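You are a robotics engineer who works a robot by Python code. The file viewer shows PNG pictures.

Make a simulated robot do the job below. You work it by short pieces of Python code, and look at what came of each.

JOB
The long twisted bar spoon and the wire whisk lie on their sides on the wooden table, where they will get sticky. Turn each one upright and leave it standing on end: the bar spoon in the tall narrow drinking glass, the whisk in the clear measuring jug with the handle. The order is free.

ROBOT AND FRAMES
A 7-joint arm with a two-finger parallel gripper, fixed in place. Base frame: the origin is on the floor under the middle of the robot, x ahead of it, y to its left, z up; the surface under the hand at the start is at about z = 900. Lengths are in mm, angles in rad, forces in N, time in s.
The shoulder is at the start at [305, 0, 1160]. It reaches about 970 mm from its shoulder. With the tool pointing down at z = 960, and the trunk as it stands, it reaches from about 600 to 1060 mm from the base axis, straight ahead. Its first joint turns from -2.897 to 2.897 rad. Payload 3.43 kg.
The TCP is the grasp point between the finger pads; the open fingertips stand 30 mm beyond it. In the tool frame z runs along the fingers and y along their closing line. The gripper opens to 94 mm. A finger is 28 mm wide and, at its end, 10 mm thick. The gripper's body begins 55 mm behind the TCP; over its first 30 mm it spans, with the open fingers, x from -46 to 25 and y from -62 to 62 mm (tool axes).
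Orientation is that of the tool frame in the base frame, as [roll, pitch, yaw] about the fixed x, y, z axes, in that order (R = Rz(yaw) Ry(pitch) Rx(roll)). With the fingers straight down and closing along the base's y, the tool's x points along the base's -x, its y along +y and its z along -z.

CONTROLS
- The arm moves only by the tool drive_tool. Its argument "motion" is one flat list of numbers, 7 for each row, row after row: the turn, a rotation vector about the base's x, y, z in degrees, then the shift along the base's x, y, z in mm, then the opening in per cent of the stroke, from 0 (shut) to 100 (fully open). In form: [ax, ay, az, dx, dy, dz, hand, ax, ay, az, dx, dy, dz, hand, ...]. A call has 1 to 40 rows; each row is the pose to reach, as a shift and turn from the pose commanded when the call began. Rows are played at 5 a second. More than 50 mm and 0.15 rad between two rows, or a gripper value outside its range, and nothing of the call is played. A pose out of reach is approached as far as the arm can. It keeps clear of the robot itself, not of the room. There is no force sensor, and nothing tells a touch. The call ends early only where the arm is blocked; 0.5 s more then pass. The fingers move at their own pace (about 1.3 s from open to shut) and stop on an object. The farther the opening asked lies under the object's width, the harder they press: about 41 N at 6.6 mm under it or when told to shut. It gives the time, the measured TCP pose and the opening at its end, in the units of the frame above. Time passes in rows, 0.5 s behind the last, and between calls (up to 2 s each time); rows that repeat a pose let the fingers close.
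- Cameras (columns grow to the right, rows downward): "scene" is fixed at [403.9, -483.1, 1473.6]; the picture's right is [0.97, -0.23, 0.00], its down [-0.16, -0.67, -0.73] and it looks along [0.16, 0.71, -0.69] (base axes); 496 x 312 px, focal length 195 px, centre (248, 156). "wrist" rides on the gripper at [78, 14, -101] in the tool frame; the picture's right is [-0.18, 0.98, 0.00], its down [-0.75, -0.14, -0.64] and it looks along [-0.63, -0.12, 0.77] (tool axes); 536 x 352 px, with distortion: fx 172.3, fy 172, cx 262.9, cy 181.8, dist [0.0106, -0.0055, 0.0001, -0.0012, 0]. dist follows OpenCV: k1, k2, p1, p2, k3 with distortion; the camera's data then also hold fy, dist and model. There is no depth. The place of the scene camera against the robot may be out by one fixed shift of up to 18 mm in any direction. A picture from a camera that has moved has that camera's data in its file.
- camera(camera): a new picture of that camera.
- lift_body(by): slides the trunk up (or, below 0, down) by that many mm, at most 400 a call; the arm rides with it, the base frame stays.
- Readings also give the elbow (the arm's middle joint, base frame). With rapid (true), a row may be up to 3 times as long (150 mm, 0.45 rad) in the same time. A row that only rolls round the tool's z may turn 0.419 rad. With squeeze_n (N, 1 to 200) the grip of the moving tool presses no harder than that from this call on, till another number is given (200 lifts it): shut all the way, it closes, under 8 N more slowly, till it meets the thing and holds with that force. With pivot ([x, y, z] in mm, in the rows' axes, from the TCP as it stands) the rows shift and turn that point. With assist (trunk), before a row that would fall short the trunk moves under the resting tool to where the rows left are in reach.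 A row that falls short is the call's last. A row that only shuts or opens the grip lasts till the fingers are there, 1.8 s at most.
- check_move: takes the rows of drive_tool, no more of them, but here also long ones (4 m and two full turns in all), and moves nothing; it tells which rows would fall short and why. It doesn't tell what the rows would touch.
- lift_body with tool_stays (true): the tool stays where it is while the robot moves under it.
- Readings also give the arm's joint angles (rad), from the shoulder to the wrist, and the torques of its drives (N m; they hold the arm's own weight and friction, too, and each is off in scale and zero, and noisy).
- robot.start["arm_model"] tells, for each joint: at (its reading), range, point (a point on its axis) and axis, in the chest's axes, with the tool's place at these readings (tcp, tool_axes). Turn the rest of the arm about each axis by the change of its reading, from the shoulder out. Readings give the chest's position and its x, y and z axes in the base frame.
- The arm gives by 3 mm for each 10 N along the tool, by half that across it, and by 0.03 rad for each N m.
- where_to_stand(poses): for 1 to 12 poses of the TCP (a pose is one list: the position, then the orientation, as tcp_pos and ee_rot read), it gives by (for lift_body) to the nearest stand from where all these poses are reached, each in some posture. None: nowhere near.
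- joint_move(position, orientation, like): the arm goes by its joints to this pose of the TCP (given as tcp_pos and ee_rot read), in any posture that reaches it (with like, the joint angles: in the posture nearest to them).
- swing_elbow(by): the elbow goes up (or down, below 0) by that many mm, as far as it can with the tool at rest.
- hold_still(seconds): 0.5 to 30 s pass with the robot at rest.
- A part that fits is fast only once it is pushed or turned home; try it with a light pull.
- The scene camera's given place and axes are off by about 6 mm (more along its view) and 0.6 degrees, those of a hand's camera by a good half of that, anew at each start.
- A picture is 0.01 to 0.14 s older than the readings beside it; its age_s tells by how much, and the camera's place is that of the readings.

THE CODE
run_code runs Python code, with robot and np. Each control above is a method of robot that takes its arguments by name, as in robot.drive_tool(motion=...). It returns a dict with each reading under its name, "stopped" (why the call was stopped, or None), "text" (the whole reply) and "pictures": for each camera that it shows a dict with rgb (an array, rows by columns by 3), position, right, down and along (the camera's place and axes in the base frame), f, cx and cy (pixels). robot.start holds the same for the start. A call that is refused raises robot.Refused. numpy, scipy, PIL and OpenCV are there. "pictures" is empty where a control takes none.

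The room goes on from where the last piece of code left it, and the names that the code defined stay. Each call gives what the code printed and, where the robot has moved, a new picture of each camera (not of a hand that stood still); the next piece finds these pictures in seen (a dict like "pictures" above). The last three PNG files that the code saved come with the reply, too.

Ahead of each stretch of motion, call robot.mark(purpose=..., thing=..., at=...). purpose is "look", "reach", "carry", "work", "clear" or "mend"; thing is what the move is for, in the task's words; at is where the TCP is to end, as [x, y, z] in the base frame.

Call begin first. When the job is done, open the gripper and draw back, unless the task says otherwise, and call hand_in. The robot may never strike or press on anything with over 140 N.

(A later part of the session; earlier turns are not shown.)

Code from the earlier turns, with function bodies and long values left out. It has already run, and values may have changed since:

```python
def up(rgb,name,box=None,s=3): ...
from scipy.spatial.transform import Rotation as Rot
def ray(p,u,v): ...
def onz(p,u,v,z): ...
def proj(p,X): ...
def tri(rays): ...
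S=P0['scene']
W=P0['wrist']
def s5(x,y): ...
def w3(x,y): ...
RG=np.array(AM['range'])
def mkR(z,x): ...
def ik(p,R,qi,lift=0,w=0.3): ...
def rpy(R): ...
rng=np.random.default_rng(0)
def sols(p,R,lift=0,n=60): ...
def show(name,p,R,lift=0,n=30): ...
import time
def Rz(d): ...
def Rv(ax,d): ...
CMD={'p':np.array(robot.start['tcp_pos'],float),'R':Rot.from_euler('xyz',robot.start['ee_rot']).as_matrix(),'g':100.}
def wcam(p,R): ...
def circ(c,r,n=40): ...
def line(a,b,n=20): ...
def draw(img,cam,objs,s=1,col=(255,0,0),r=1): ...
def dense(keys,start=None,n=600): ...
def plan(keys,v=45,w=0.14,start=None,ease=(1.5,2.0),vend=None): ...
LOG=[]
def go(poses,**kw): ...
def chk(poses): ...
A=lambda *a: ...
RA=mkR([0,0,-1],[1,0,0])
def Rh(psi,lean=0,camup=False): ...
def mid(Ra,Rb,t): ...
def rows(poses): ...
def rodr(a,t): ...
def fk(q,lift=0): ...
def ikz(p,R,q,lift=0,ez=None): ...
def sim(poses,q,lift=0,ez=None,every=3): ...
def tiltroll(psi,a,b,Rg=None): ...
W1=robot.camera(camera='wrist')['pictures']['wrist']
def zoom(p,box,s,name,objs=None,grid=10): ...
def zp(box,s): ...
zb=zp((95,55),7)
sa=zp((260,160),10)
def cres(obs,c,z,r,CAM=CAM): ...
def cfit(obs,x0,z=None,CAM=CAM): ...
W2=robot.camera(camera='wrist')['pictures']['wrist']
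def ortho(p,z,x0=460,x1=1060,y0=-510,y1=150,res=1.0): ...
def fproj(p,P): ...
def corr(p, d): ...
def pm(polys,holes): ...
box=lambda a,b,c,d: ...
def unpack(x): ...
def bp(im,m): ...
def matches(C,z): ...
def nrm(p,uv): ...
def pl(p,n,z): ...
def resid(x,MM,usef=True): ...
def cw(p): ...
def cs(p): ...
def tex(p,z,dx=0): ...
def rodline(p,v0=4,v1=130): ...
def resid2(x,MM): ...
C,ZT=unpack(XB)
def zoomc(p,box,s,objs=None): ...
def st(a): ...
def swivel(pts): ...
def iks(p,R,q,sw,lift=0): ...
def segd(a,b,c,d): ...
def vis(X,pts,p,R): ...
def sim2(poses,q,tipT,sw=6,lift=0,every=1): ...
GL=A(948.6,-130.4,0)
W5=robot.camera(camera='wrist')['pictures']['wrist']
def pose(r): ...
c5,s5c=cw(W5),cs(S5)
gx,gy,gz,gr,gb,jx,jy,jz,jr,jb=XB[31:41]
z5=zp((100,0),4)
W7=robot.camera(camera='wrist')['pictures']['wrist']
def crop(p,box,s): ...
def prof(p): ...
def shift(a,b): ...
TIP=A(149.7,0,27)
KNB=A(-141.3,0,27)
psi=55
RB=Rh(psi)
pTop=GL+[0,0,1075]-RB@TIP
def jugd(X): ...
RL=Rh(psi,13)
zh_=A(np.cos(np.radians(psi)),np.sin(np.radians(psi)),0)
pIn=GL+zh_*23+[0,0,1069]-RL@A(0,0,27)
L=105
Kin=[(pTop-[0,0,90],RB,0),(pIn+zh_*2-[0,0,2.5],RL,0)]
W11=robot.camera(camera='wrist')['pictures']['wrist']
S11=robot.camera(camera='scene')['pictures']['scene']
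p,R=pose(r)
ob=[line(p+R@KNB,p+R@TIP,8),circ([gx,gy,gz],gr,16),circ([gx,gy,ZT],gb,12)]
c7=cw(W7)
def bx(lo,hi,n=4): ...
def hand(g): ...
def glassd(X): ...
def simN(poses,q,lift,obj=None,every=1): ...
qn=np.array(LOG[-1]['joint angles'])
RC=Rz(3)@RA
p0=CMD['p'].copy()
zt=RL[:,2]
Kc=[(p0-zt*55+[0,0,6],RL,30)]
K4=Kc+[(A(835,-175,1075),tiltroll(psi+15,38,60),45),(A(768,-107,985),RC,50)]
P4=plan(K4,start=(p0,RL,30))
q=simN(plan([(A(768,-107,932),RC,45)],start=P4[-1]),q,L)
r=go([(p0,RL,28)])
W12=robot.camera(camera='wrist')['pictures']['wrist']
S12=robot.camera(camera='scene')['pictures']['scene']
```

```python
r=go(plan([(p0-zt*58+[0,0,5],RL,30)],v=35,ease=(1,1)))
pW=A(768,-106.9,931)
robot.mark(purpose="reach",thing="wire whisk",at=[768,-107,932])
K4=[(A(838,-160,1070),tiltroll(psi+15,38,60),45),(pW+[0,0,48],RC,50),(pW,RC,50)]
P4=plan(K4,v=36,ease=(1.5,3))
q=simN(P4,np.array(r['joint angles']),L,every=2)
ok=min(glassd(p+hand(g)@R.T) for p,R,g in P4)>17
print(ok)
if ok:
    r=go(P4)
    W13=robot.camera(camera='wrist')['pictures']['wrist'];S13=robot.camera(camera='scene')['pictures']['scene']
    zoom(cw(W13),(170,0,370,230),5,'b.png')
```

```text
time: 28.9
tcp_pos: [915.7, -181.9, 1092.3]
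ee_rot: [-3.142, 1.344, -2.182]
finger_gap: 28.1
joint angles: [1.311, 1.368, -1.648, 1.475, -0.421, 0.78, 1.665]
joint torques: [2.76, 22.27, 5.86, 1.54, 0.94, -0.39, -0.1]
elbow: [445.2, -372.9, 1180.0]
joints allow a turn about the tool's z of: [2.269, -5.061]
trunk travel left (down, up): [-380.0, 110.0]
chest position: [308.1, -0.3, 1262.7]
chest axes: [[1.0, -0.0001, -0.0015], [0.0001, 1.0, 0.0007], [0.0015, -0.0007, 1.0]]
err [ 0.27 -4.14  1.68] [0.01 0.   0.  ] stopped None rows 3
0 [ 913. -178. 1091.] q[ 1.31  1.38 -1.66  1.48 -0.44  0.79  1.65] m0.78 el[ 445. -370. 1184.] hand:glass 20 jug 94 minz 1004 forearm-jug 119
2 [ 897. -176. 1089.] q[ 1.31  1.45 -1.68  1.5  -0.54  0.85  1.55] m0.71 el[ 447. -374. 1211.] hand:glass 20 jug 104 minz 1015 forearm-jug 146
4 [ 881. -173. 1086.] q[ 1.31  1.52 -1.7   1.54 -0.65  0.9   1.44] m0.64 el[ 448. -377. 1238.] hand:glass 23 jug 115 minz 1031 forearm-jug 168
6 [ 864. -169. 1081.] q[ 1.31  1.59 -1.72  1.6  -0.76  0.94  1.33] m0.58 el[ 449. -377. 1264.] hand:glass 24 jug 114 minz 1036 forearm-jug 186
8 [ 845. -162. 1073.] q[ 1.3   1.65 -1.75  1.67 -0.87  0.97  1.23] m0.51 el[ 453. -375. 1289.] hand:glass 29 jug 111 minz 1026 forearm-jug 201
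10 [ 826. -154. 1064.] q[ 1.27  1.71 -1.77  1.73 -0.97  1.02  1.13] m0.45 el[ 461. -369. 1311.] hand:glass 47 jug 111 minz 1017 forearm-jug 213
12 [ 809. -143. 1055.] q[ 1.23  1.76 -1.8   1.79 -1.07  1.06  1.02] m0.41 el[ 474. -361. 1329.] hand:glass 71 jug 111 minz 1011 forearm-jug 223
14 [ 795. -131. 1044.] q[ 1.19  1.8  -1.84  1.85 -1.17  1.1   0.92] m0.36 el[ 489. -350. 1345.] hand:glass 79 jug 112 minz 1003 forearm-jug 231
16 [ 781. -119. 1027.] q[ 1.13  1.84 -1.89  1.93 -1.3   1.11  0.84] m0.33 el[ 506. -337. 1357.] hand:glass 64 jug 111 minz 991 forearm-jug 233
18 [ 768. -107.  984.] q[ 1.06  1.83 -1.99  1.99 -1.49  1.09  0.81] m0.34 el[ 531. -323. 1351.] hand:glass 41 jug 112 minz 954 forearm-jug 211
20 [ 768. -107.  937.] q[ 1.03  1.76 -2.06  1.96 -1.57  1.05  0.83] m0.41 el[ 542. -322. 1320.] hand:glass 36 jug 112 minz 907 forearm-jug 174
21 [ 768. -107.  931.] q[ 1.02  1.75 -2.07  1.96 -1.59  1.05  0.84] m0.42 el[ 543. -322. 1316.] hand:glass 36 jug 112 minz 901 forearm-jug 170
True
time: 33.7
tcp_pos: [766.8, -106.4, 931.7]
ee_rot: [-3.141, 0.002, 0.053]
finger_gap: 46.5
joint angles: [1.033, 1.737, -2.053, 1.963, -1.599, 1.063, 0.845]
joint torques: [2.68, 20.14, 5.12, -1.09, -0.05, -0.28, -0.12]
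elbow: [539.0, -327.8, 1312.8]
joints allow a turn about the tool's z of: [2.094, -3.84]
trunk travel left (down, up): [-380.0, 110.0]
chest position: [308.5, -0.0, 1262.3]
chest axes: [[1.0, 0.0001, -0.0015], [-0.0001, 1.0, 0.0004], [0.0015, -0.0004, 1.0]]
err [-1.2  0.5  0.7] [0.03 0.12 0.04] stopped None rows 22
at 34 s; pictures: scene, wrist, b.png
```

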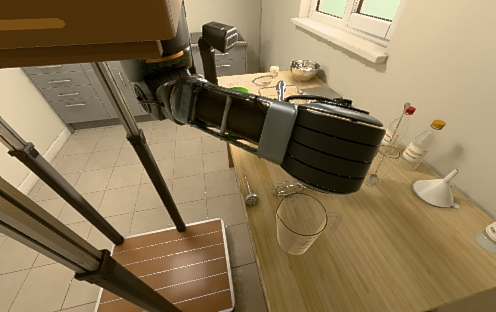

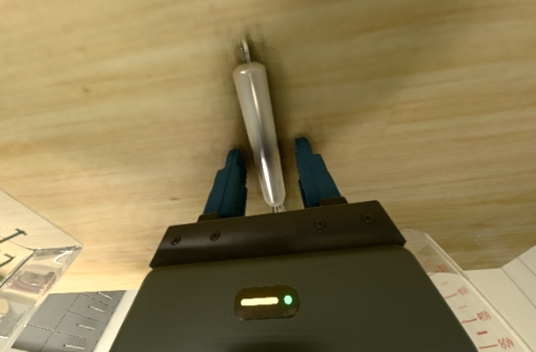

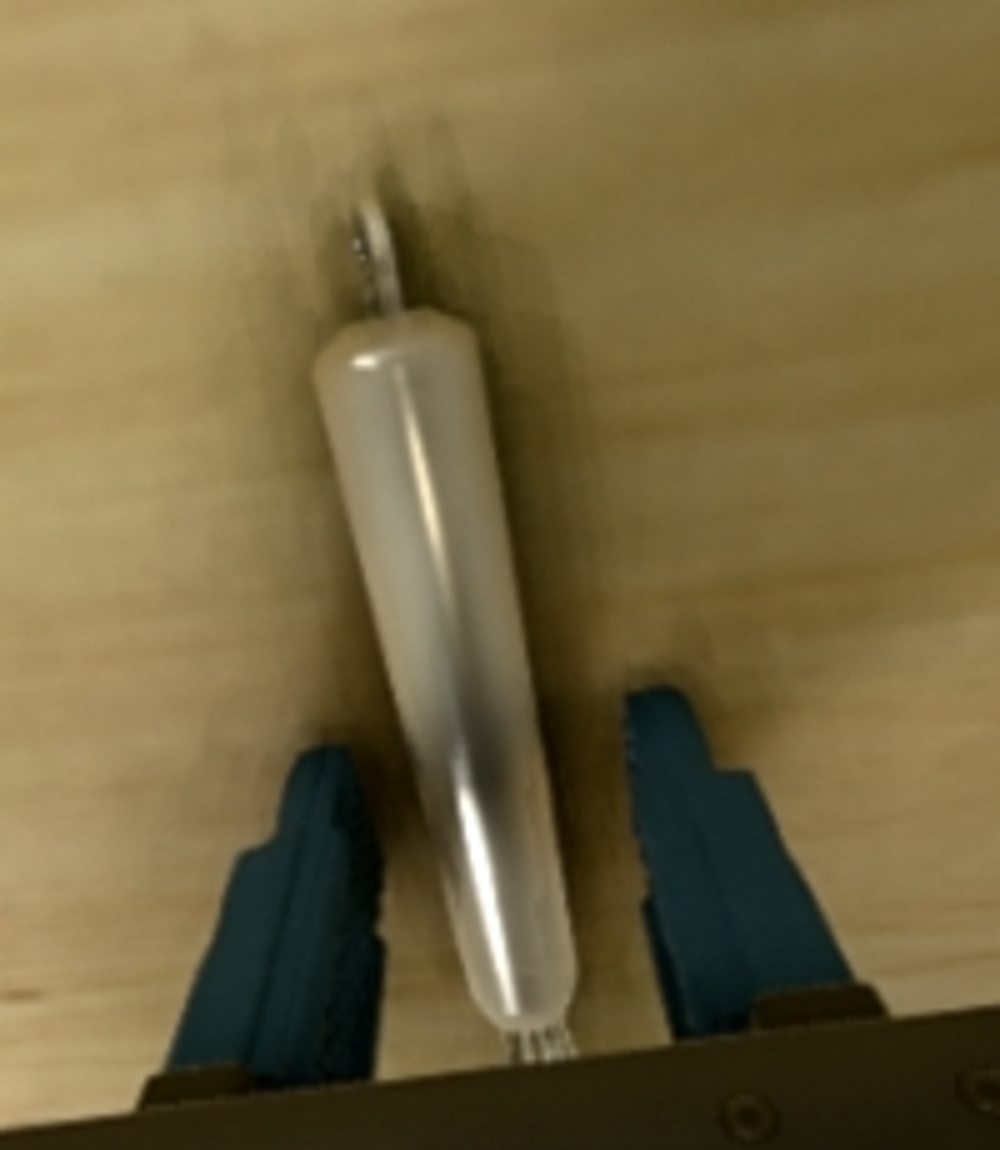

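```python
zw=zp((0,160),8)
print('tip',tri([ray(C['W1'],*zb(448,225)),ray(c7,*zw(1050,975)),ray(C['S'],*sa(112,325))]))
print('neck',tri([ray(C['W1'],*zb(1090,297)),ray(c7,*zw(150,512)),ray(C['S'],*sa(535,238))]))
p,R=pose(LOG[-1])
WT=R.T@(A(565,-118,931)-p);WG=R.T@(A(766.8,-106.9,916.7)-p);WT[1]=WG[1]=0;print(WT,WG)
wd=(WG-WT)/np.linalg.norm(WG-WT);off=np.degrees(np.arcsin(wd[2]));print(off)
prof_=[(0,0),(4,13),(12,22),(25,28),(45,31),(70,28),(100,21),(130,14),(160,7),(163,10.5),(200,10.5),(240,10.5),(275,10.5),(290,3)]
e1=A(0,1,0);e2=np.cross(wd,e1)
WO=np.array([WT+wd*s+rr_*(e1*np.cos(a)+e2*np.sin(a)) for s,rr_ in prof_ for a in np.linspace(0,2*np.pi,12,endpoint=False)])
zoom(C['W1'],(145,60,325,120),8,'a.png',[p+WO@R.T]);zoom(c7,(0,160,160,310),6,'b.png',[p+WO@R.T])
JG=A(jx,jy,0)
def wpose(pd,lam,along,zlow):
    R_=Rh(pd,lam-off,True);zz=A(np.cos(np.radians(pd)),np.sin(np.radians(pd)),0)
    p_=JG+zz*along-R_@(WT+wd*30);p_[2]=zlow-(WO@R_.T)[:,2].min();return p_,R_,0
qn=np.array(LOG[-1]['joint angles'])
for pd in (65,):
    top=wpose(pd,8,0,1075)
    K5=[(CMD['p']+[-3,0,60],Rv([0,1,0],-3)@RC,0),(A(712,-140,1150),mid(RC,top[1],.45),0),top]
    P5=plan(K5,ease=(2.5,3));q=simN(P5,qn,L,WO,2)
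    K6=[wpose(pd,11,2,975),wpose(pd,19,6,905)]
    P6=plan(K6,start=top,v=30,ease=(1.5,3));q=simN(P6,q,L,None,2)
    chk(P5+P6)
```

```text
tip (array([ 563.44, -117.03,  923.27]), [1.1803762181763489, 1.8567290736577158, 1.992604398014012])
neck (array([ 724.83, -109.64,  918.66]), [1.2936934939689466, 1.7802756721497761, 0.7878566576670623])
[-202.13    0.      1.1 ] [ 0.  0. 15.]
3.9327155417233053
0 [ 768. -107.  940.] q[ 1.04  1.75 -2.04  1.97 -1.59  1.07  0.84] m0.42 el[ 539. -325. 1317.] hand:glass 37 jug 111 minz 910 forearm-jug 174 obj: jug 67 minz 904 glass 64
2 [ 763. -107. 1009.] q[ 1.12  1.86 -1.93  2.07 -1.54  1.07  0.85] m0.31 el[ 510. -333. 1364.] hand:glass 71 jug 105 minz 978 forearm-jug 222 obj: jug 65 minz 961 glass 67
4 [ 746. -116. 1076.] q[ 1.35  1.9  -1.76  2.2  -1.5   0.94  0.65] m0.27 el[ 429. -364. 1385.] hand:glass 145 jug 101 minz 1042 forearm-jug 246 obj: jug 38 minz 996 glass 89
6 [ 728. -129. 1119.] q[ 1.55  1.82 -1.63  2.26 -1.39  0.84  0.32] m0.31 el[ 352. -389. 1359.] hand:glass 164 jug 105 minz 1084 forearm-jug 252 obj: jug 12 minz 1008 glass 140
8 [ 704. -146. 1164.] q[ 1.73  1.66 -1.48  2.27 -1.18  0.85 -0.06] m0.30 el[ 281. -400. 1303.] hand:glass 203 jug 120 minz 1129 forearm-jug 262 obj: jug 0 minz 1020 glass 202
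10 [ 673. -175. 1207.] q[ 1.86  1.46 -1.34  2.22 -0.96  0.98 -0.42] m0.35 el[ 229. -394. 1227.] hand:glass 257 jug 141 minz 1176 forearm-jug 254 obj: jug 0 minz 1036 glass 269
12 [ 637. -211. 1243.] q[ 1.92  1.28 -1.22  2.12 -0.75  1.16 -0.71] m0.44 el[ 208. -377. 1159.] hand:glass 310 jug 164 minz 1210 forearm-jug 249 obj: jug 6 minz 1052 glass 310
14 [ 602. -250. 1269.] q[ 1.93  1.15 -1.12  2.   -0.57  1.34 -0.9 ] m0.57 el[ 208. -362. 1115.] hand:glass 362 jug 182 minz 1229 forearm-jug 248 obj: jug 22 minz 1069 glass 327
16 [ 588. -265. 1277.] q[ 1.93  1.12 -1.08  1.95 -0.51  1.4  -0.96] m0.60 el[ 210. -358. 1103.] hand:glass 382 jug 188 minz 1235 forearm-jug 248 obj: jug 28 minz 1075 glass 333
0 [ 589. -265. 1268.] q[ 1.93  1.1  -1.09  1.95 -0.52  1.41 -0.97] m0.60 el[ 209. -355. 1097.] hand:glass 377 jug 179 minz 1226 forearm-jug 242
2 [ 590. -261. 1216.] q[ 1.96  1.03 -1.17  1.96 -0.6   1.44 -1.02] m0.57 el[ 204. -339. 1069.] hand:glass 349 jug 129 minz 1176 forearm-jug 211
4 [ 594. -252. 1163.] q[ 2.    0.97 -1.25  1.97 -0.7   1.47 -1.07] m0.54 el[ 201. -323. 1045.] hand:glass 324 jug 78 minz 1125 forearm-jug 178
6 [ 602. -237. 1117.] q[ 2.02  0.94 -1.34  1.99 -0.83  1.47 -1.1 ] m0.54 el[ 199. -314. 1033.] hand:glass 303 jug 38 minz 1084 forearm-jug 147
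8 [ 605. -230. 1101.] q[ 2.02  0.94 -1.37  2.01 -0.88  1.46 -1.11] m0.55 el[ 198. -311. 1030.] hand:glass 295 jug 24 minz 1071 forearm-jug 136
every row is in reach
at 34 s; pictures: scene, wrist, a.png, b.png
```

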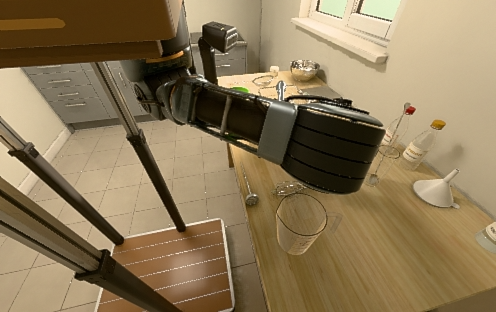

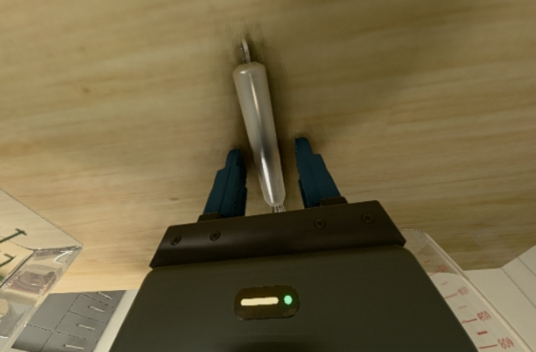

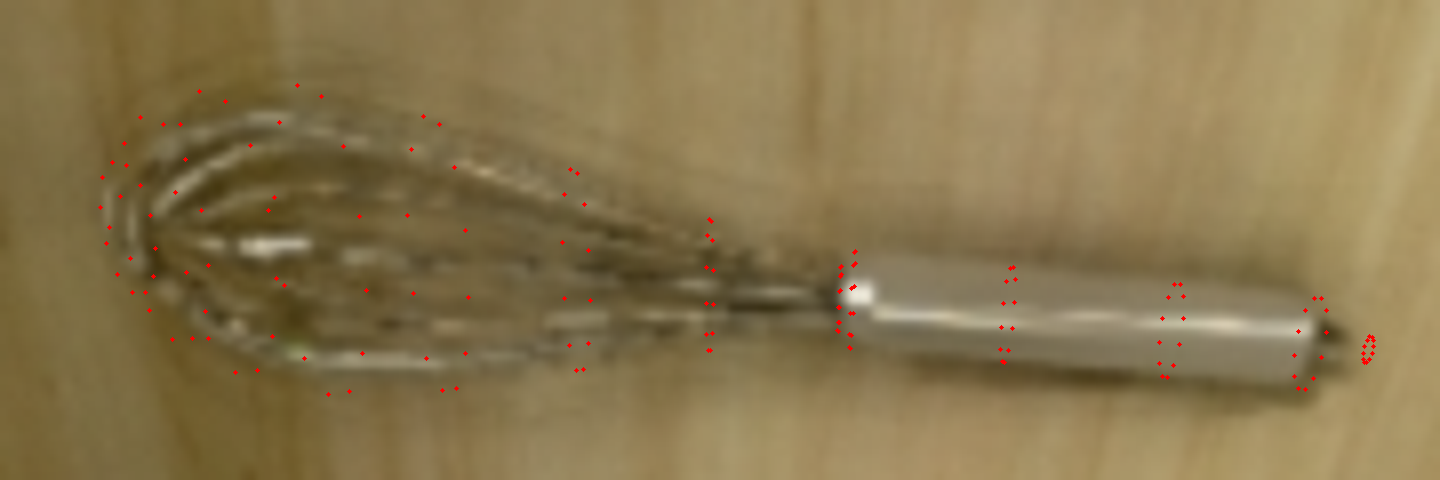

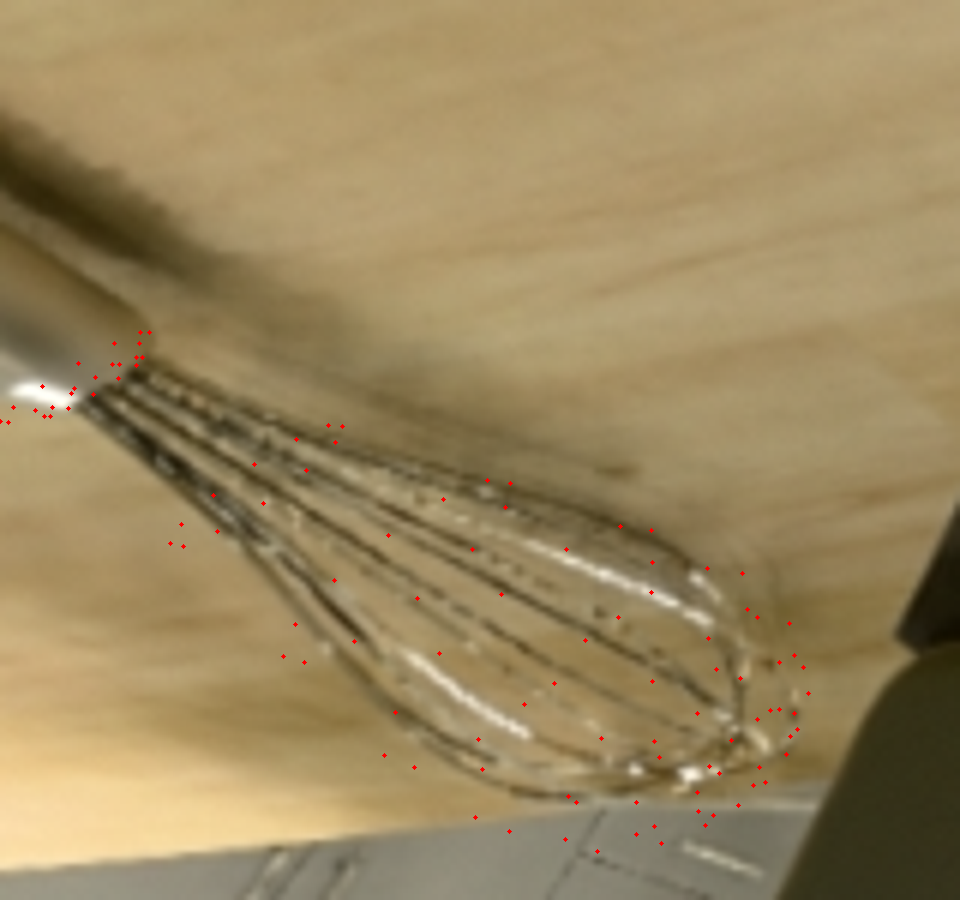

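```python
WT=R.T@(A(564,-118,926.5)-p);WG=R.T@(A(766.8,-106.9,915.5)-p);WT[1]=WG[1]=0
wd=(WG-WT)/np.linalg.norm(WG-WT);off=np.degrees(np.arcsin(wd[2]));e2=np.cross(wd,e1);print(WT,WG,off)
prof_=[(0,0),(4,10),(12,18),(25,24),(45,27.5),(70,25),(100,17),(130,10),(160,6),(163,10.5),(200,10.5),(240,10.5),(275,10.5),(290,3)]
WO=np.array([WT+wd*s+rr_*(e1*np.cos(a)+e2*np.sin(a)) for s,rr_ in prof_ for a in np.linspace(0,2*np.pi,12,endpoint=False)])
for n,w_ in [('W0',W),('W1',W1),('W2',W2),('W5',W5),('W13',W13)]:
    d=S['position']-w_['position'];print(n,round(d@w_['along']),fproj(w_,S['position'])[0])
def py(pitch,yaw): return Rz(yaw)@Rv([0,1,0],-pitch)@RA
pd=65;top=wpose(pd,8,0,1075)
K5=[(CMD['p']+[-4,0,55],py(6,3),0),(A(722,-108,1140),py(38,14),0),(A(650,-165,1255),py(66,42),0),top]
P5=plan(K5,ease=(2.5,3));q=simN(P5,qn,L,WO,1)
q=qn.copy();dd=[]
for pp_,RR_,g in P5: q=ikz(pp_,RR_,q,L);pts=fk(q,L)[2];dd.append(np.linalg.norm(line(pts[3],pts[5])-S['position'],axis=1).min())
print(np.round(dd))
K6=[wpose(pd,11,2,975),wpose(pd,19,6,905)]
P6=plan(K6,start=top,v=30,ease=(1.5,3));q=simN(P6,q,L,None,2)
chk(P5+P6)
```

```text
[-203.12    0.      5.61] [ 0.01  0.   16.2 ] 2.9855549811291193
W0 -142 [-35.38 397.37]
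W1 99 [-35.38 397.37]
W2 -70 [554.12 394.46]
W5 56 [554.12 394.46]
W13 -87 [554.12 394.46]
0 [ 768. -107.  940.] q[ 1.04  1.75 -2.04  1.97 -1.6   1.06  0.85] m0.42 el[ 538. -326. 1317.] hand:glass 38 jug 110 minz 910 forearm-jug 174 obj: jug 71 minz 902 glass 64
1 [ 766. -107.  967.] q[ 1.08  1.79 -2.    2.03 -1.61  1.05  0.87] m0.37 el[ 525. -331. 1336.] hand:glass 45 jug 106 minz 936 forearm-jug 191 obj: jug 71 minz 921 glass 65
2 [ 761. -107. 1009.] q[ 1.15  1.86 -1.93  2.13 -1.65  1.01  0.92] m0.30 el[ 498. -339. 1366.] hand:glass 85 jug 99 minz 977 forearm-jug 215 obj: jug 70 minz 948 glass 69
3 [ 752. -107. 1049.] q[ 1.25  1.92 -1.86  2.24 -1.73  0.94  0.97] m0.24 el[ 463. -349. 1391.] hand:glass 139 jug 97 minz 1016 forearm-jug 234 obj: jug 65 minz 966 glass 78
4 [ 743. -107. 1083.] q[ 1.35  1.96 -1.78  2.34 -1.81  0.87  0.99] m0.21 el[ 425. -358. 1406.] hand:glass 146 jug 102 minz 1050 forearm-jug 246 obj: jug 59 minz 979 glass 102
5 [ 732. -108. 1114.] q[ 1.46  1.97 -1.71  2.42 -1.89  0.8   0.98] m0.15 el[ 385. -365. 1414.] hand:glass 160 jug 112 minz 1081 forearm-jug 256 obj: jug 52 minz 991 glass 136
6 [ 719. -108. 1146.] q[ 1.58  1.97 -1.62  2.48 -1.93  0.72  0.93] m0.09 el[ 341. -371. 1417.] hand:glass 183 jug 127 minz 1114 forearm-jug 268 obj: jug 46 minz 1006 glass 175
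7 [ 706. -114. 1177.] q[ 1.71  1.97 -1.56  2.51 -1.87  0.58  0.77] m0.06 el[ 292. -371. 1421.] hand:glass 210 jug 143 minz 1146 forearm-jug 278 obj: jug 35 minz 1023 glass 212
8 [ 692. -124. 1204.] q[ 1.84  2.01 -1.53  2.5  -1.64  0.38  0.46] m0.07 el[ 246. -360. 1434.] hand:glass 237 jug 158 minz 1174 forearm-jug 286 obj: jug 23 minz 1038 glass 240
9 [ 677. -137. 1226.] q[ 1.94  1.88 -1.46  2.47 -1.24  0.4  -0.06] m0.10 el[ 205. -369. 1391.] hand:glass 261 jug 172 minz 1198 forearm-jug 292 obj: jug 16 minz 1051 glass 268
10 [ 662. -152. 1245.] q[ 1.98  1.65 -1.36  2.41 -1.04  0.6  -0.36] m0.15 el[ 182. -381. 1303.] hand:glass 283 jug 183 minz 1218 forearm-jug 293 obj: jug 17 minz 1061 glass 285
11 [ 646. -169. 1257.] q[ 2.    1.48 -1.28  2.34 -0.89  0.78 -0.57] m0.22 el[ 174. -380. 1236.] hand:glass 304 jug 189 minz 1233 forearm-jug 284 obj: jug 20 minz 1067 glass 293
12 [ 630. -192. 1266.] q[ 2.    1.35 -1.23  2.25 -0.75  0.95 -0.74] m0.31 el[ 175. -373. 1186.] hand:glass 326 jug 192 minz 1239 forearm-jug 273 obj: jug 24 minz 1071 glass 303
13 [ 613. -219. 1273.] q[ 1.99  1.26 -1.18  2.14 -0.63  1.12 -0.87] m0.43 el[ 181. -367. 1152.] hand:glass 348 jug 194 minz 1240 forearm-jug 266 obj: jug 27 minz 1074 glass 314
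14 [ 599. -245. 1277.] q[ 1.97  1.21 -1.15  2.03 -0.54  1.27 -0.96] m0.53 el[ 190. -364. 1134.] hand:glass 367 jug 193 minz 1239 forearm-jug 262 obj: jug 28 minz 1075 glass 326
15 [ 591. -260. 1278.] q[ 1.96  1.19 -1.14  1.97 -0.48  1.35 -1.  ] m0.60 el[ 196. -363. 1127.] hand:glass 379 jug 191 minz 1238 forearm-jug 260 obj: jug 28 minz 1075 glass 334
16 [ 588. -266. 1278.] q[ 1.95  1.18 -1.14  1.95 -0.46  1.38 -1.01] m0.62 el[ 198. -363. 1124.] hand:glass 383 jug 190 minz 1237 forearm-jug 259 obj: jug 28 minz 1075 glass 336
[259. 238. 203. 168. 144. 133. 141. 167. 194. 211. 228. 231. 222. 208. 202. 204. 205.]
0 [ 588. -266. 1269.] q[ 1.96  1.17 -1.15  1.95 -0.48  1.38 -1.02] m0.62 el[ 197. -361. 1119.] hand:glass 378 jug 181 minz 1228 forearm-jug 253
2 [ 590. -262. 1217.] q[ 1.99  1.1  -1.23  1.96 -0.56  1.41 -1.07] m0.60 el[ 192. -347. 1091.] hand:glass 350 jug 131 minz 1178 forearm-jug 220
4 [ 594. -253. 1164.] q[ 2.02  1.04 -1.31  1.97 -0.66  1.43 -1.13] m0.58 el[ 189. -333. 1068.] hand:glass 325 jug 80 minz 1127 forearm-jug 185
6 [ 601. -238. 1118.] q[ 2.03  1.02 -1.4   2.   -0.78  1.41 -1.15] m0.57 el[ 187. -326. 1057.] hand:glass 304 jug 40 minz 1086 forearm-jug 153
8 [ 604. -230. 1102.] q[ 2.03  1.02 -1.43  2.01 -0.83  1.4  -1.16] m0.56 el[ 187. -325. 1055.] hand:glass 296 jug 26 minz 1073 forearm-jug 141
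every row is in reach
at 34 s; pictures: scene, wrist
```

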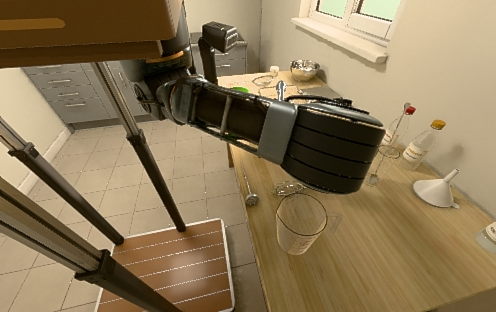

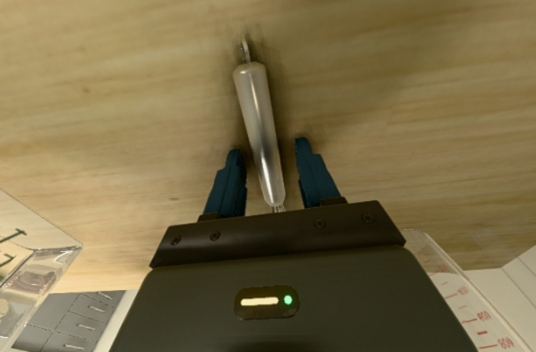

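```python
def mkK(v):
    R1=Rot.from_rotvec(v[3:6]/200).as_matrix()@mid(RC,top[1],.42);R2=Rot.from_rotvec(v[9:12]/200).as_matrix()@mid(RC,top[1],.76)
    return [(CMD['p']+[-1,0,50],mid(RC,top[1],.04),0),(v[0:3],R1,0),(v[6:9],R2,0),top]
def cost(v,verbose=False):
    K=mkK(v);pp,rr,gg=dense(K,n=41);Rm=rr.as_matrix();q=qn.copy();c=0;mj=me=mg=1e9;mm=9;Q=[q]
    for p_,R_ in zip(pp[1:],Rm[1:]):
        q=ikz(p_,R_,q,L);Q.append(q);pts=fk(q,L)[2];O_=p_+WO@R_.T
        mj=min(mj,jugd(O_)+max(0,min(8,(O_[:,2].min()-1060)/2)));me=min(me,np.linalg.norm(line(pts[3],pts[5],6)-S['position'],axis=1).min());mm=min(mm,np.min(np.minimum(q-RG[:,0],RG[:,1]-q)))
    dl=np.linalg.norm(np.diff(pp,axis=0),axis=1);da=(rr[1:]*rr[:-1].inv()).magnitude();dq=np.abs(np.diff(Q,axis=0)).max(1)
    n=np.maximum(np.maximum(dl/45,da/0.14),dq/0.2).sum()
    c=n+dl.sum()/60+da.sum()*2+max(0,35-mj)*0.4+max(0,185-me)*0.1+max(0,0.25-mm)*30
    if verbose: print(n,dl.sum(),da.sum(),mj,me,mm)
    return c
v=np.r_[745,-110,1140,0,0,0,690,-160,1255,0,0,0.];best=cost(v,True);t=time.time();sg=12
while time.time()-t<70:
    v2=v+rng.normal(0,sg,12)*(rng.random(12)<0.4);c=cost(v2)
    if c<best: v,best=v2,c
print(v,best);cost(v,True)
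P5=plan(mkK(v),ease=(2.5,3));q=simN(P5,qn,L,WO,1)
P6=plan(K6,start=top,v=30,ease=(1.5,3));q=simN(P6,q,L,None,4)
chk(P5+P6)
```

```text
13.819936745269228 501.64141393644934 1.7732194442068314 26.943056426239636 155.31781440115358 0.3130426882180819
[ 785.44  -94.32 1095.32   -2.54   35.09   -4.41  696.21 -160.02 1254.16   -1.5    17.66  -11.36] 25.822485377509498
13.538782808583488 521.7968507638814 1.7935441947639943 35.71584519021167 185.64514207691488 0.3414599636094102
0 [ 768. -107.  940.] q[ 1.04  1.75 -2.04  1.97 -1.59  1.06  0.83] m0.42 el[ 538. -326. 1316.] hand:glass 37 jug 111 minz 909 forearm-jug 174 obj: jug 70 minz 903 glass 65
1 [ 767. -107.  965.] q[ 1.07  1.78 -2.    2.   -1.56  1.06  0.81] m0.38 el[ 527. -331. 1332.] hand:glass 39 jug 108 minz 934 forearm-jug 190 obj: jug 68 minz 925 glass 65
2 [ 769. -106. 1005.] q[ 1.14  1.82 -1.92  2.05 -1.51  1.03  0.73] m0.34 el[ 503. -341. 1351.] hand:glass 63 jug 108 minz 972 forearm-jug 213 obj: jug 61 minz 954 glass 65
3 [ 774. -102. 1033.] q[ 1.21  1.82 -1.84  2.06 -1.46  0.99  0.6 ] m0.35 el[ 481. -353. 1351.] hand:glass 90 jug 113 minz 999 forearm-jug 224 obj: jug 58 minz 969 glass 65
4 [ 780.  -98. 1056.] q[ 1.26  1.79 -1.77  2.07 -1.41  0.95  0.47] m0.37 el[ 462. -363. 1343.] hand:glass 113 jug 119 minz 1020 forearm-jug 230 obj: jug 57 minz 978 glass 66
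5 [ 785.  -95. 1080.] q[ 1.32  1.75 -1.7   2.07 -1.35  0.92  0.34] m0.41 el[ 444. -373. 1331.] hand:glass 108 jug 127 minz 1043 forearm-jug 235 obj: jug 57 minz 987 glass 79
6 [ 784.  -95. 1111.] q[ 1.38  1.72 -1.62  2.08 -1.29  0.9   0.22] m0.44 el[ 420. -382. 1321.] hand:glass 114 jug 137 minz 1075 forearm-jug 246 obj: jug 57 minz 1001 glass 104
7 [ 773. -103. 1149.] q[ 1.47  1.68 -1.53  2.11 -1.22  0.89  0.1 ] m0.45 el[ 386. -392. 1310.] hand:glass 140 jug 147 minz 1113 forearm-jug 261 obj: jug 50 minz 1021 glass 135
8 [ 755. -116. 1186.] q[ 1.56  1.63 -1.43  2.14 -1.14  0.9  -0.02] m0.42 el[ 349. -400. 1293.] hand:glass 176 jug 159 minz 1151 forearm-jug 266 obj: jug 41 minz 1041 glass 166
9 [ 733. -131. 1220.] q[ 1.65  1.56 -1.34  2.16 -1.06  0.93 -0.15] m0.40 el[ 313. -403. 1269.] hand:glass 214 jug 172 minz 1186 forearm-jug 268 obj: jug 36 minz 1060 glass 205
10 [ 709. -150. 1246.] q[ 1.72  1.47 -1.25  2.17 -0.97  0.97 -0.29] m0.40 el[ 282. -401. 1236.] hand:glass 248 jug 184 minz 1214 forearm-jug 265 obj: jug 35 minz 1072 glass 247
11 [ 686. -169. 1259.] q[ 1.78  1.37 -1.19  2.16 -0.89  1.04 -0.43] m0.41 el[ 260. -395. 1196.] hand:glass 276 jug 186 minz 1229 forearm-jug 255 obj: jug 30 minz 1074 glass 274
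12 [ 660. -193. 1267.] q[ 1.83  1.26 -1.14  2.12 -0.8   1.13 -0.58] m0.44 el[ 243. -384. 1157.] hand:glass 303 jug 187 minz 1233 forearm-jug 246 obj: jug 29 minz 1075 glass 290
13 [ 632. -220. 1274.] q[ 1.86  1.18 -1.09  2.07 -0.7   1.25 -0.72] m0.50 el[ 231. -371. 1124.] hand:glass 334 jug 189 minz 1236 forearm-jug 242 obj: jug 29 minz 1076 glass 307
14 [ 608. -245. 1277.] q[ 1.88  1.12 -1.05  2.   -0.62  1.35 -0.82] m0.56 el[ 226. -361. 1103.] hand:glass 361 jug 190 minz 1237 forearm-jug 241 obj: jug 29 minz 1075 glass 323
15 [ 593. -261. 1278.] q[ 1.89  1.09 -1.02  1.96 -0.57  1.42 -0.88] m0.59 el[ 224. -356. 1093.] hand:glass 377 jug 190 minz 1237 forearm-jug 242 obj: jug 28 minz 1075 glass 333
16 [ 588. -266. 1278.] q[ 1.89  1.08 -1.02  1.95 -0.56  1.44 -0.9 ] m0.56 el[ 223. -355. 1090.] hand:glass 383 jug 190 minz 1237 forearm-jug 243 obj: jug 28 minz 1075 glass 336
0 [ 588. -266. 1269.] q[ 1.9   1.06 -1.03  1.95 -0.57  1.45 -0.91] m0.56 el[ 222. -352. 1084.] hand:glass 378 jug 181 minz 1228 forearm-jug 237
4 [ 594. -253. 1164.] q[ 1.97  0.92 -1.18  1.97 -0.75  1.52 -1.01] m0.49 el[ 214. -316. 1029.] hand:glass 325 jug 80 minz 1127 forearm-jug 176
8 [ 604. -230. 1102.] q[ 1.99  0.87 -1.29  2.01 -0.93  1.53 -1.05] m0.48 el[ 211. -301. 1012.] hand:glass 296 jug 26 minz 1073 forearm-jug 135
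every row is in reach
at 34 s; pictures: scene, wrist
```

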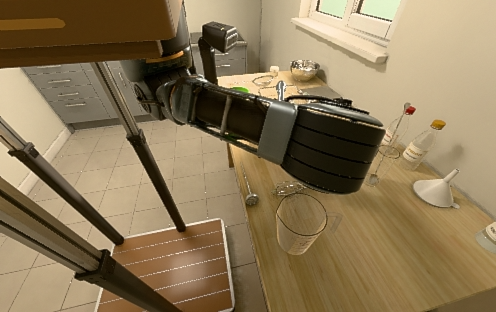

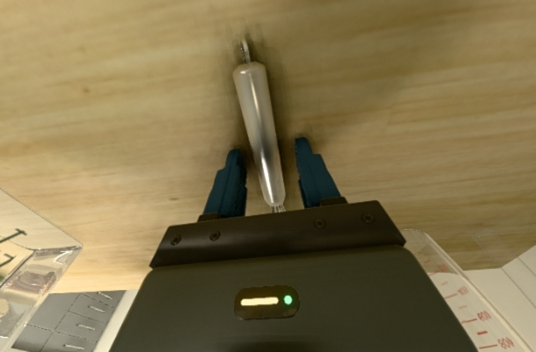

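```python
def az(c_,uv):
    o,d=ray(c_,*uv);d=d.copy();d[2]=0;o=o.copy();o[2]=0;return o,d/np.linalg.norm(d)
sP=[az(C['S'],uv) for uv in [(95,265),(75,205),(160,190)]]
wP=[az(c5,z5(*uv)) for uv in [(1385,650),(1470,650),(1068,680),(905,720)]]
for i,(o,d) in enumerate(sP):
    for j,(o2,d2) in enumerate(wP):
        t=np.linalg.solve(np.stack([d[:2],-d2[:2]],1),(o2-o)[:2]);print(i,j,(o+d*t[0])[:2].round(),end=' | ')
    print()
pc=CMD['p'].copy()
r=go([(pc,RC,0)])
W14=robot.camera(camera='wrist')['pictures']['wrist']
zoom(cw(W14),(170,0,370,230),5,'b.png',[pose(r)[0]+WO@pose(r)[1].T])
```

```text
0 0 [  84. -254.] | 0 1 [ 169. -316.] | 0 2 [-1568.   952.] | 0 3 [ 3908. -3044.] | 
1 0 [ 187. -274.] | 1 1 [ 239. -325.] | 1 2 [-387.  292.] | 1 3 [-3589.  3448.] | 
2 0 [ 319. -300.] | 2 1 [ 336. -338.] | 2 2 [202. -37.] | 2 3 [ 54. 293.] | 
time: 34.9
tcp_pos: [767.7, -107.3, 932.9]
ee_rot: [-3.139, 0.004, 0.053]
finger_gap: 19.3
joint angles: [1.033, 1.738, -2.051, 1.962, -1.592, 1.065, 0.84]
joint torques: [2.89, 19.96, 4.77, -1.28, -0.02, -0.26, -0.17]
elbow: [537.8, -328.7, 1315.9]
joints allow a turn about the tool's z of: [2.094, -3.84]
trunk travel left (down, up): [-380.0, 110.0]
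chest position: [308.6, -0.0, 1262.3]
chest axes: [[1.0, 0.0, -0.0015], [0.0, 1.0, 0.0004], [0.0015, -0.0004, 1.0]]
err [-0.3 -0.4  1.9] [0.14 0.24 0.04] stopped None rows 1
at 35 s; pictures: scene, wrist, b.png
```

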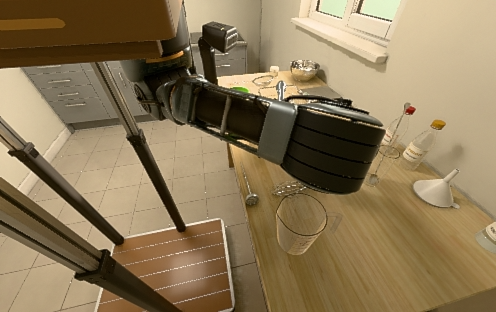

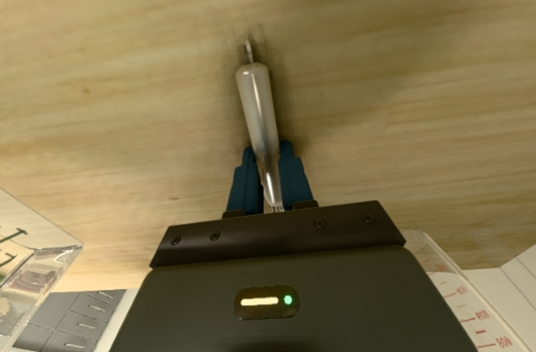

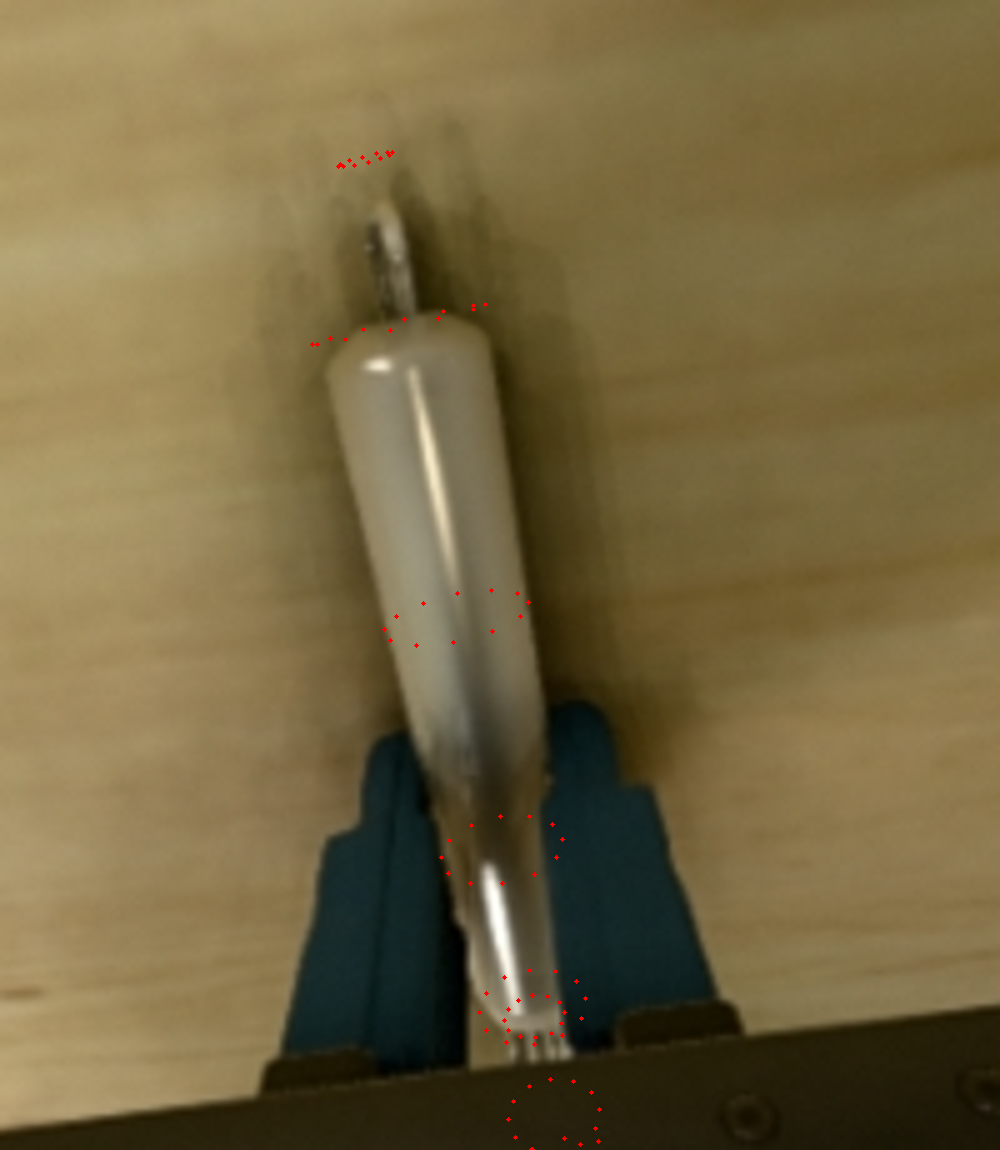

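```python
pd=75;top=wpose(pd,8,0,1075)
qn=np.array(LOG[-1]['joint angles'])
v2=v.copy();v2[6:9]+=[3,5,4];cost(v2,True)
P5=plan(mkK(v2),ease=(3,3));q=simN(P5,qn,L,WO,3)
K6=[wpose(pd,11,2,975),wpose(pd,19,6,905)]
P6=plan(K6,start=top,v=30,ease=(1.5,3));q=simN(P6,q,L,None,4)
txt=robot.check_move(motion=rows(P5+P6))['text'];print(txt)
dmin=min(jugd(p_+WO@R_.T) for p_,R_,g in P5);print(dmin)
if 'every row' in txt and dmin>25:
    robot.mark(purpose="carry",thing="wire whisk",at=[float(a) for a in K6[-1][0].round()])
    r=go(P5)
    W15=robot.camera(camera='wrist')['pictures']['wrist'];S15=robot.camera(camera='scene')['pictures']['scene']
    p,R=pose(r);ob=[p+WO@R.T,circ([jx,jy,jz],jr,20)]
    zoom(cs(S15),(250,100,450,280),6,'a.png',ob);zoom(cw(W15),(170,0,370,230),5,'b.png',ob)
```

```text
14.14230874334433 527.8204258670506 1.8862799912027493 35.71584519021167 192.02643400336302 0.3476157685189074
0 [ 768. -107.  938.] q[ 1.04  1.74 -2.04  1.97 -1.59  1.06  0.83] m0.42 el[ 539. -326. 1315.] hand:glass 37 jug 111 minz 908 forearm-jug 173 obj: jug 70 minz 902 glass 65
3 [ 772. -103. 1025.] q[ 1.19  1.81 -1.86  2.05 -1.45  1.01  0.6 ] m0.35 el[ 486. -350. 1349.] hand:glass 80 jug 110 minz 991 forearm-jug 220 obj: jug 56 minz 966 glass 66
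6 [ 785.  -94. 1091.] q[ 1.34  1.7  -1.66  2.03 -1.25  0.96  0.17] m0.46 el[ 437. -378. 1312.] hand:glass 109 jug 130 minz 1054 forearm-jug 233 obj: jug 52 minz 992 glass 89
9 [ 751. -117. 1199.] q[ 1.55  1.57 -1.38  2.08 -1.02  1.   -0.18] m0.48 el[ 354. -400. 1270.] hand:glass 189 jug 165 minz 1164 forearm-jug 255 obj: jug 38 minz 1050 glass 178
12 [ 684. -168. 1263.] q[ 1.72  1.33 -1.16  2.07 -0.78  1.17 -0.55] m0.49 el[ 285. -394. 1181.] hand:glass 281 jug 189 minz 1230 forearm-jug 240 obj: jug 33 minz 1078 glass 273
15 [ 606. -245. 1277.] q[ 1.8   1.12 -1.03  1.92 -0.54  1.5  -0.88] m0.51 el[ 254. -368. 1107.] hand:glass 364 jug 190 minz 1236 forearm-jug 229 obj: jug 29 minz 1076 glass 322
17 [ 587. -265. 1278.] q[ 1.81  1.1  -1.    1.86 -0.48  1.59 -0.94] m0.42 el[ 251. -363. 1097.] hand:glass 385 jug 190 minz 1237 forearm-jug 231 obj: jug 28 minz 1075 glass 336
0 [ 587. -265. 1269.] q[ 1.82  1.08 -1.02  1.86 -0.49  1.59 -0.95] m0.42 el[ 250. -361. 1091.] hand:glass 380 jug 181 minz 1228 forearm-jug 226
4 [ 590. -252. 1164.] q[ 1.88  0.93 -1.15  1.89 -0.69  1.66 -1.06] m0.34 el[ 240. -327. 1036.] hand:glass 330 jug 80 minz 1127 forearm-jug 166
8 [ 597. -228. 1102.] q[ 1.91  0.88 -1.25  1.94 -0.87  1.68 -1.11] m0.33 el[ 235. -310. 1015.] hand:glass 305 jug 26 minz 1073 forearm-jug 128
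every row is in reach
28.215845190211667
time: 39.1
tcp_pos: [586.0, -265.7, 1280.3]
ee_rot: [3.11, -1.48, 1.342]
finger_gap: 19.3
joint angles: [1.799, 1.08, -0.981, 1.869, -0.494, 1.592, -0.922]
joint torques: [2.32, 19.65, 3.87, 3.28, 1.16, -1.44, -0.14]
elbow: [253.6, -362.5, 1095.7]
joints allow a turn about the tool's z of: [2.967, -2.618]
trunk travel left (down, up): [-380.0, 110.0]
chest position: [307.4, -1.9, 1263.2]
chest axes: [[1.0, -0.0001, -0.0012], [0.0001, 1.0, 0.0008], [0.0012, -0.0008, 1.0]]
err [-0.72 -0.44  2.47] [-0.22 -0.11  0.09] stopped None rows 18
at 39 s; pictures: scene, wrist, a.png, b.png
```

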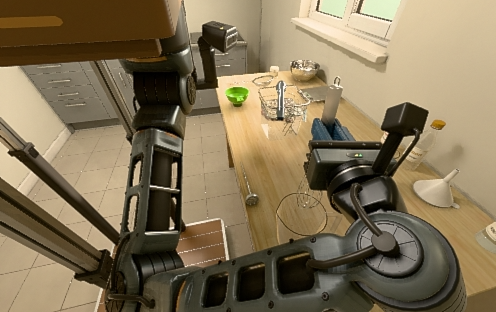

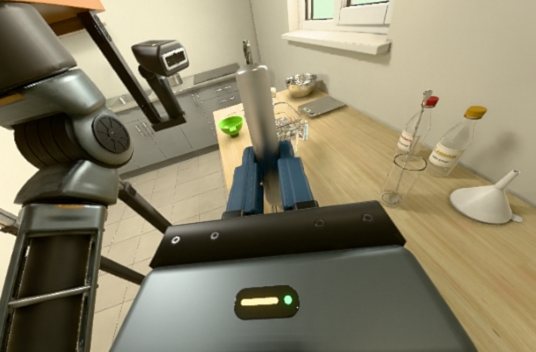

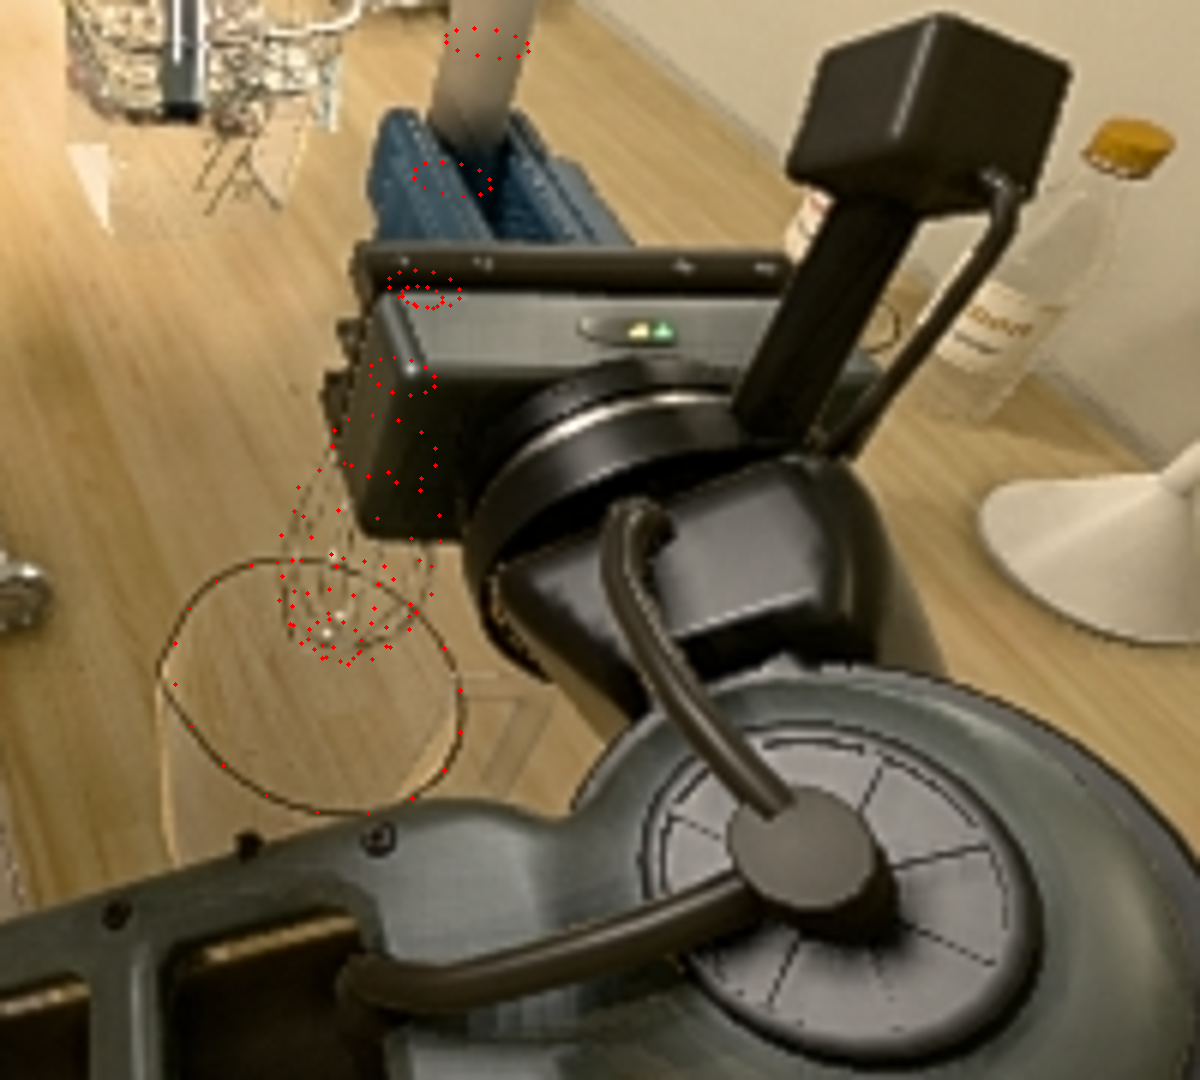

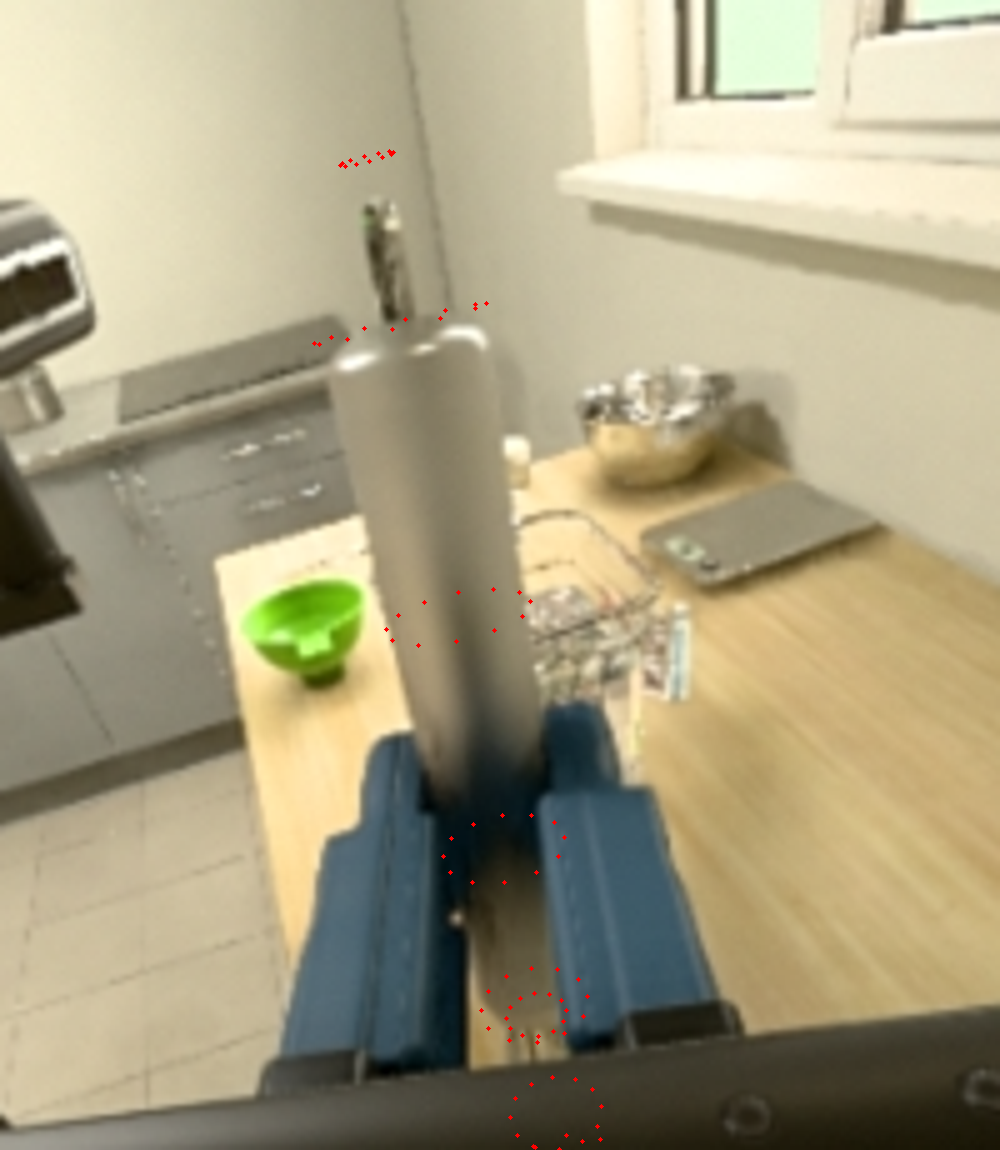

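```python
def tq(r_):
    q=np.array(r_['joint angles']);lift=r_['chest position'][2]-1158.4;p_,R_,pts,ax=fk(q,lift)
    f=lambda X,j:np.cross(X-pts[j],[0,0,9.81e-3])@ax[j]
    return q,p_,R_,pts,f
Aq=[];b=[];nm=[]
for r_ in [robot.start]+LOG:
    q,p_,R_,pts,f=tq(r_);held=18<r_['finger_gap']<21
    for j in (4,5):
        w_=pts[5];row=[f(w_+100*R_[:,2],j)-f(w_,j),f(w_+100*R_[:,0],j)-f(w_,j),j==4,j==5,f(p_+R_@A(-15,0,15),j) if held else 0]
        Aq.append(row);b.append(r_['joint torques'][j])
Aq=np.array(Aq,float);b=np.array(b);c=np.linalg.lstsq(Aq,b,rcond=None)[0];print(c,(b-Aq@c).reshape(-1,2).T,Aq[-2:])
zoom(cw(W15),(360,75,480,220),8,'a.png')
p,R=pose(LOG[-1])
for pp_,RR_,g in P6[-3:]:
    O_=pp_+WO@RR_.T;t=pp_+RR_@WT;d=RR_@wd;rim=t+d*(1048-t[2])/d[2]
    print(pp_,'low',O_[:,2].min(),'axis at rim',np.linalg.norm((rim-JG)[:2]),'s',(1048-t[2])/d[2])
```

```text
[ 1.41  0.03  0.08 -0.3   0.08] [[-0.04  0.02  0.04  0.12  0.11 -0.1   0.04  0.14 -0.07  0.08  0.1  -0.01 -0.08 -0.11 -0.09 -0.15]
 [ 0.01  0.06  0.03  0.37 -0.14 -0.01 -0.14 -0.12  0.04 -0.03  0.02  0.01  0.03  0.04  0.05 -0.2 ]] [[ 0.77  0.07  1.    0.    1.69]
 [-0.6  -0.05  0.    1.   -1.3 ]]
[ 594.76 -235.24 1117.99] low 919.3699084495204 axis at rim 34.913355820433985 s 134.32433137124028
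[ 596.27 -229.62 1105.82] low 908.5400480857711 axis at rim 42.679365229626335 s 146.99480680383215
[ 596.78 -227.7  1101.78] low 905.0 axis at rim 45.47180406670744 s 151.2397574096939
at 39 s; pictures: a.png
```

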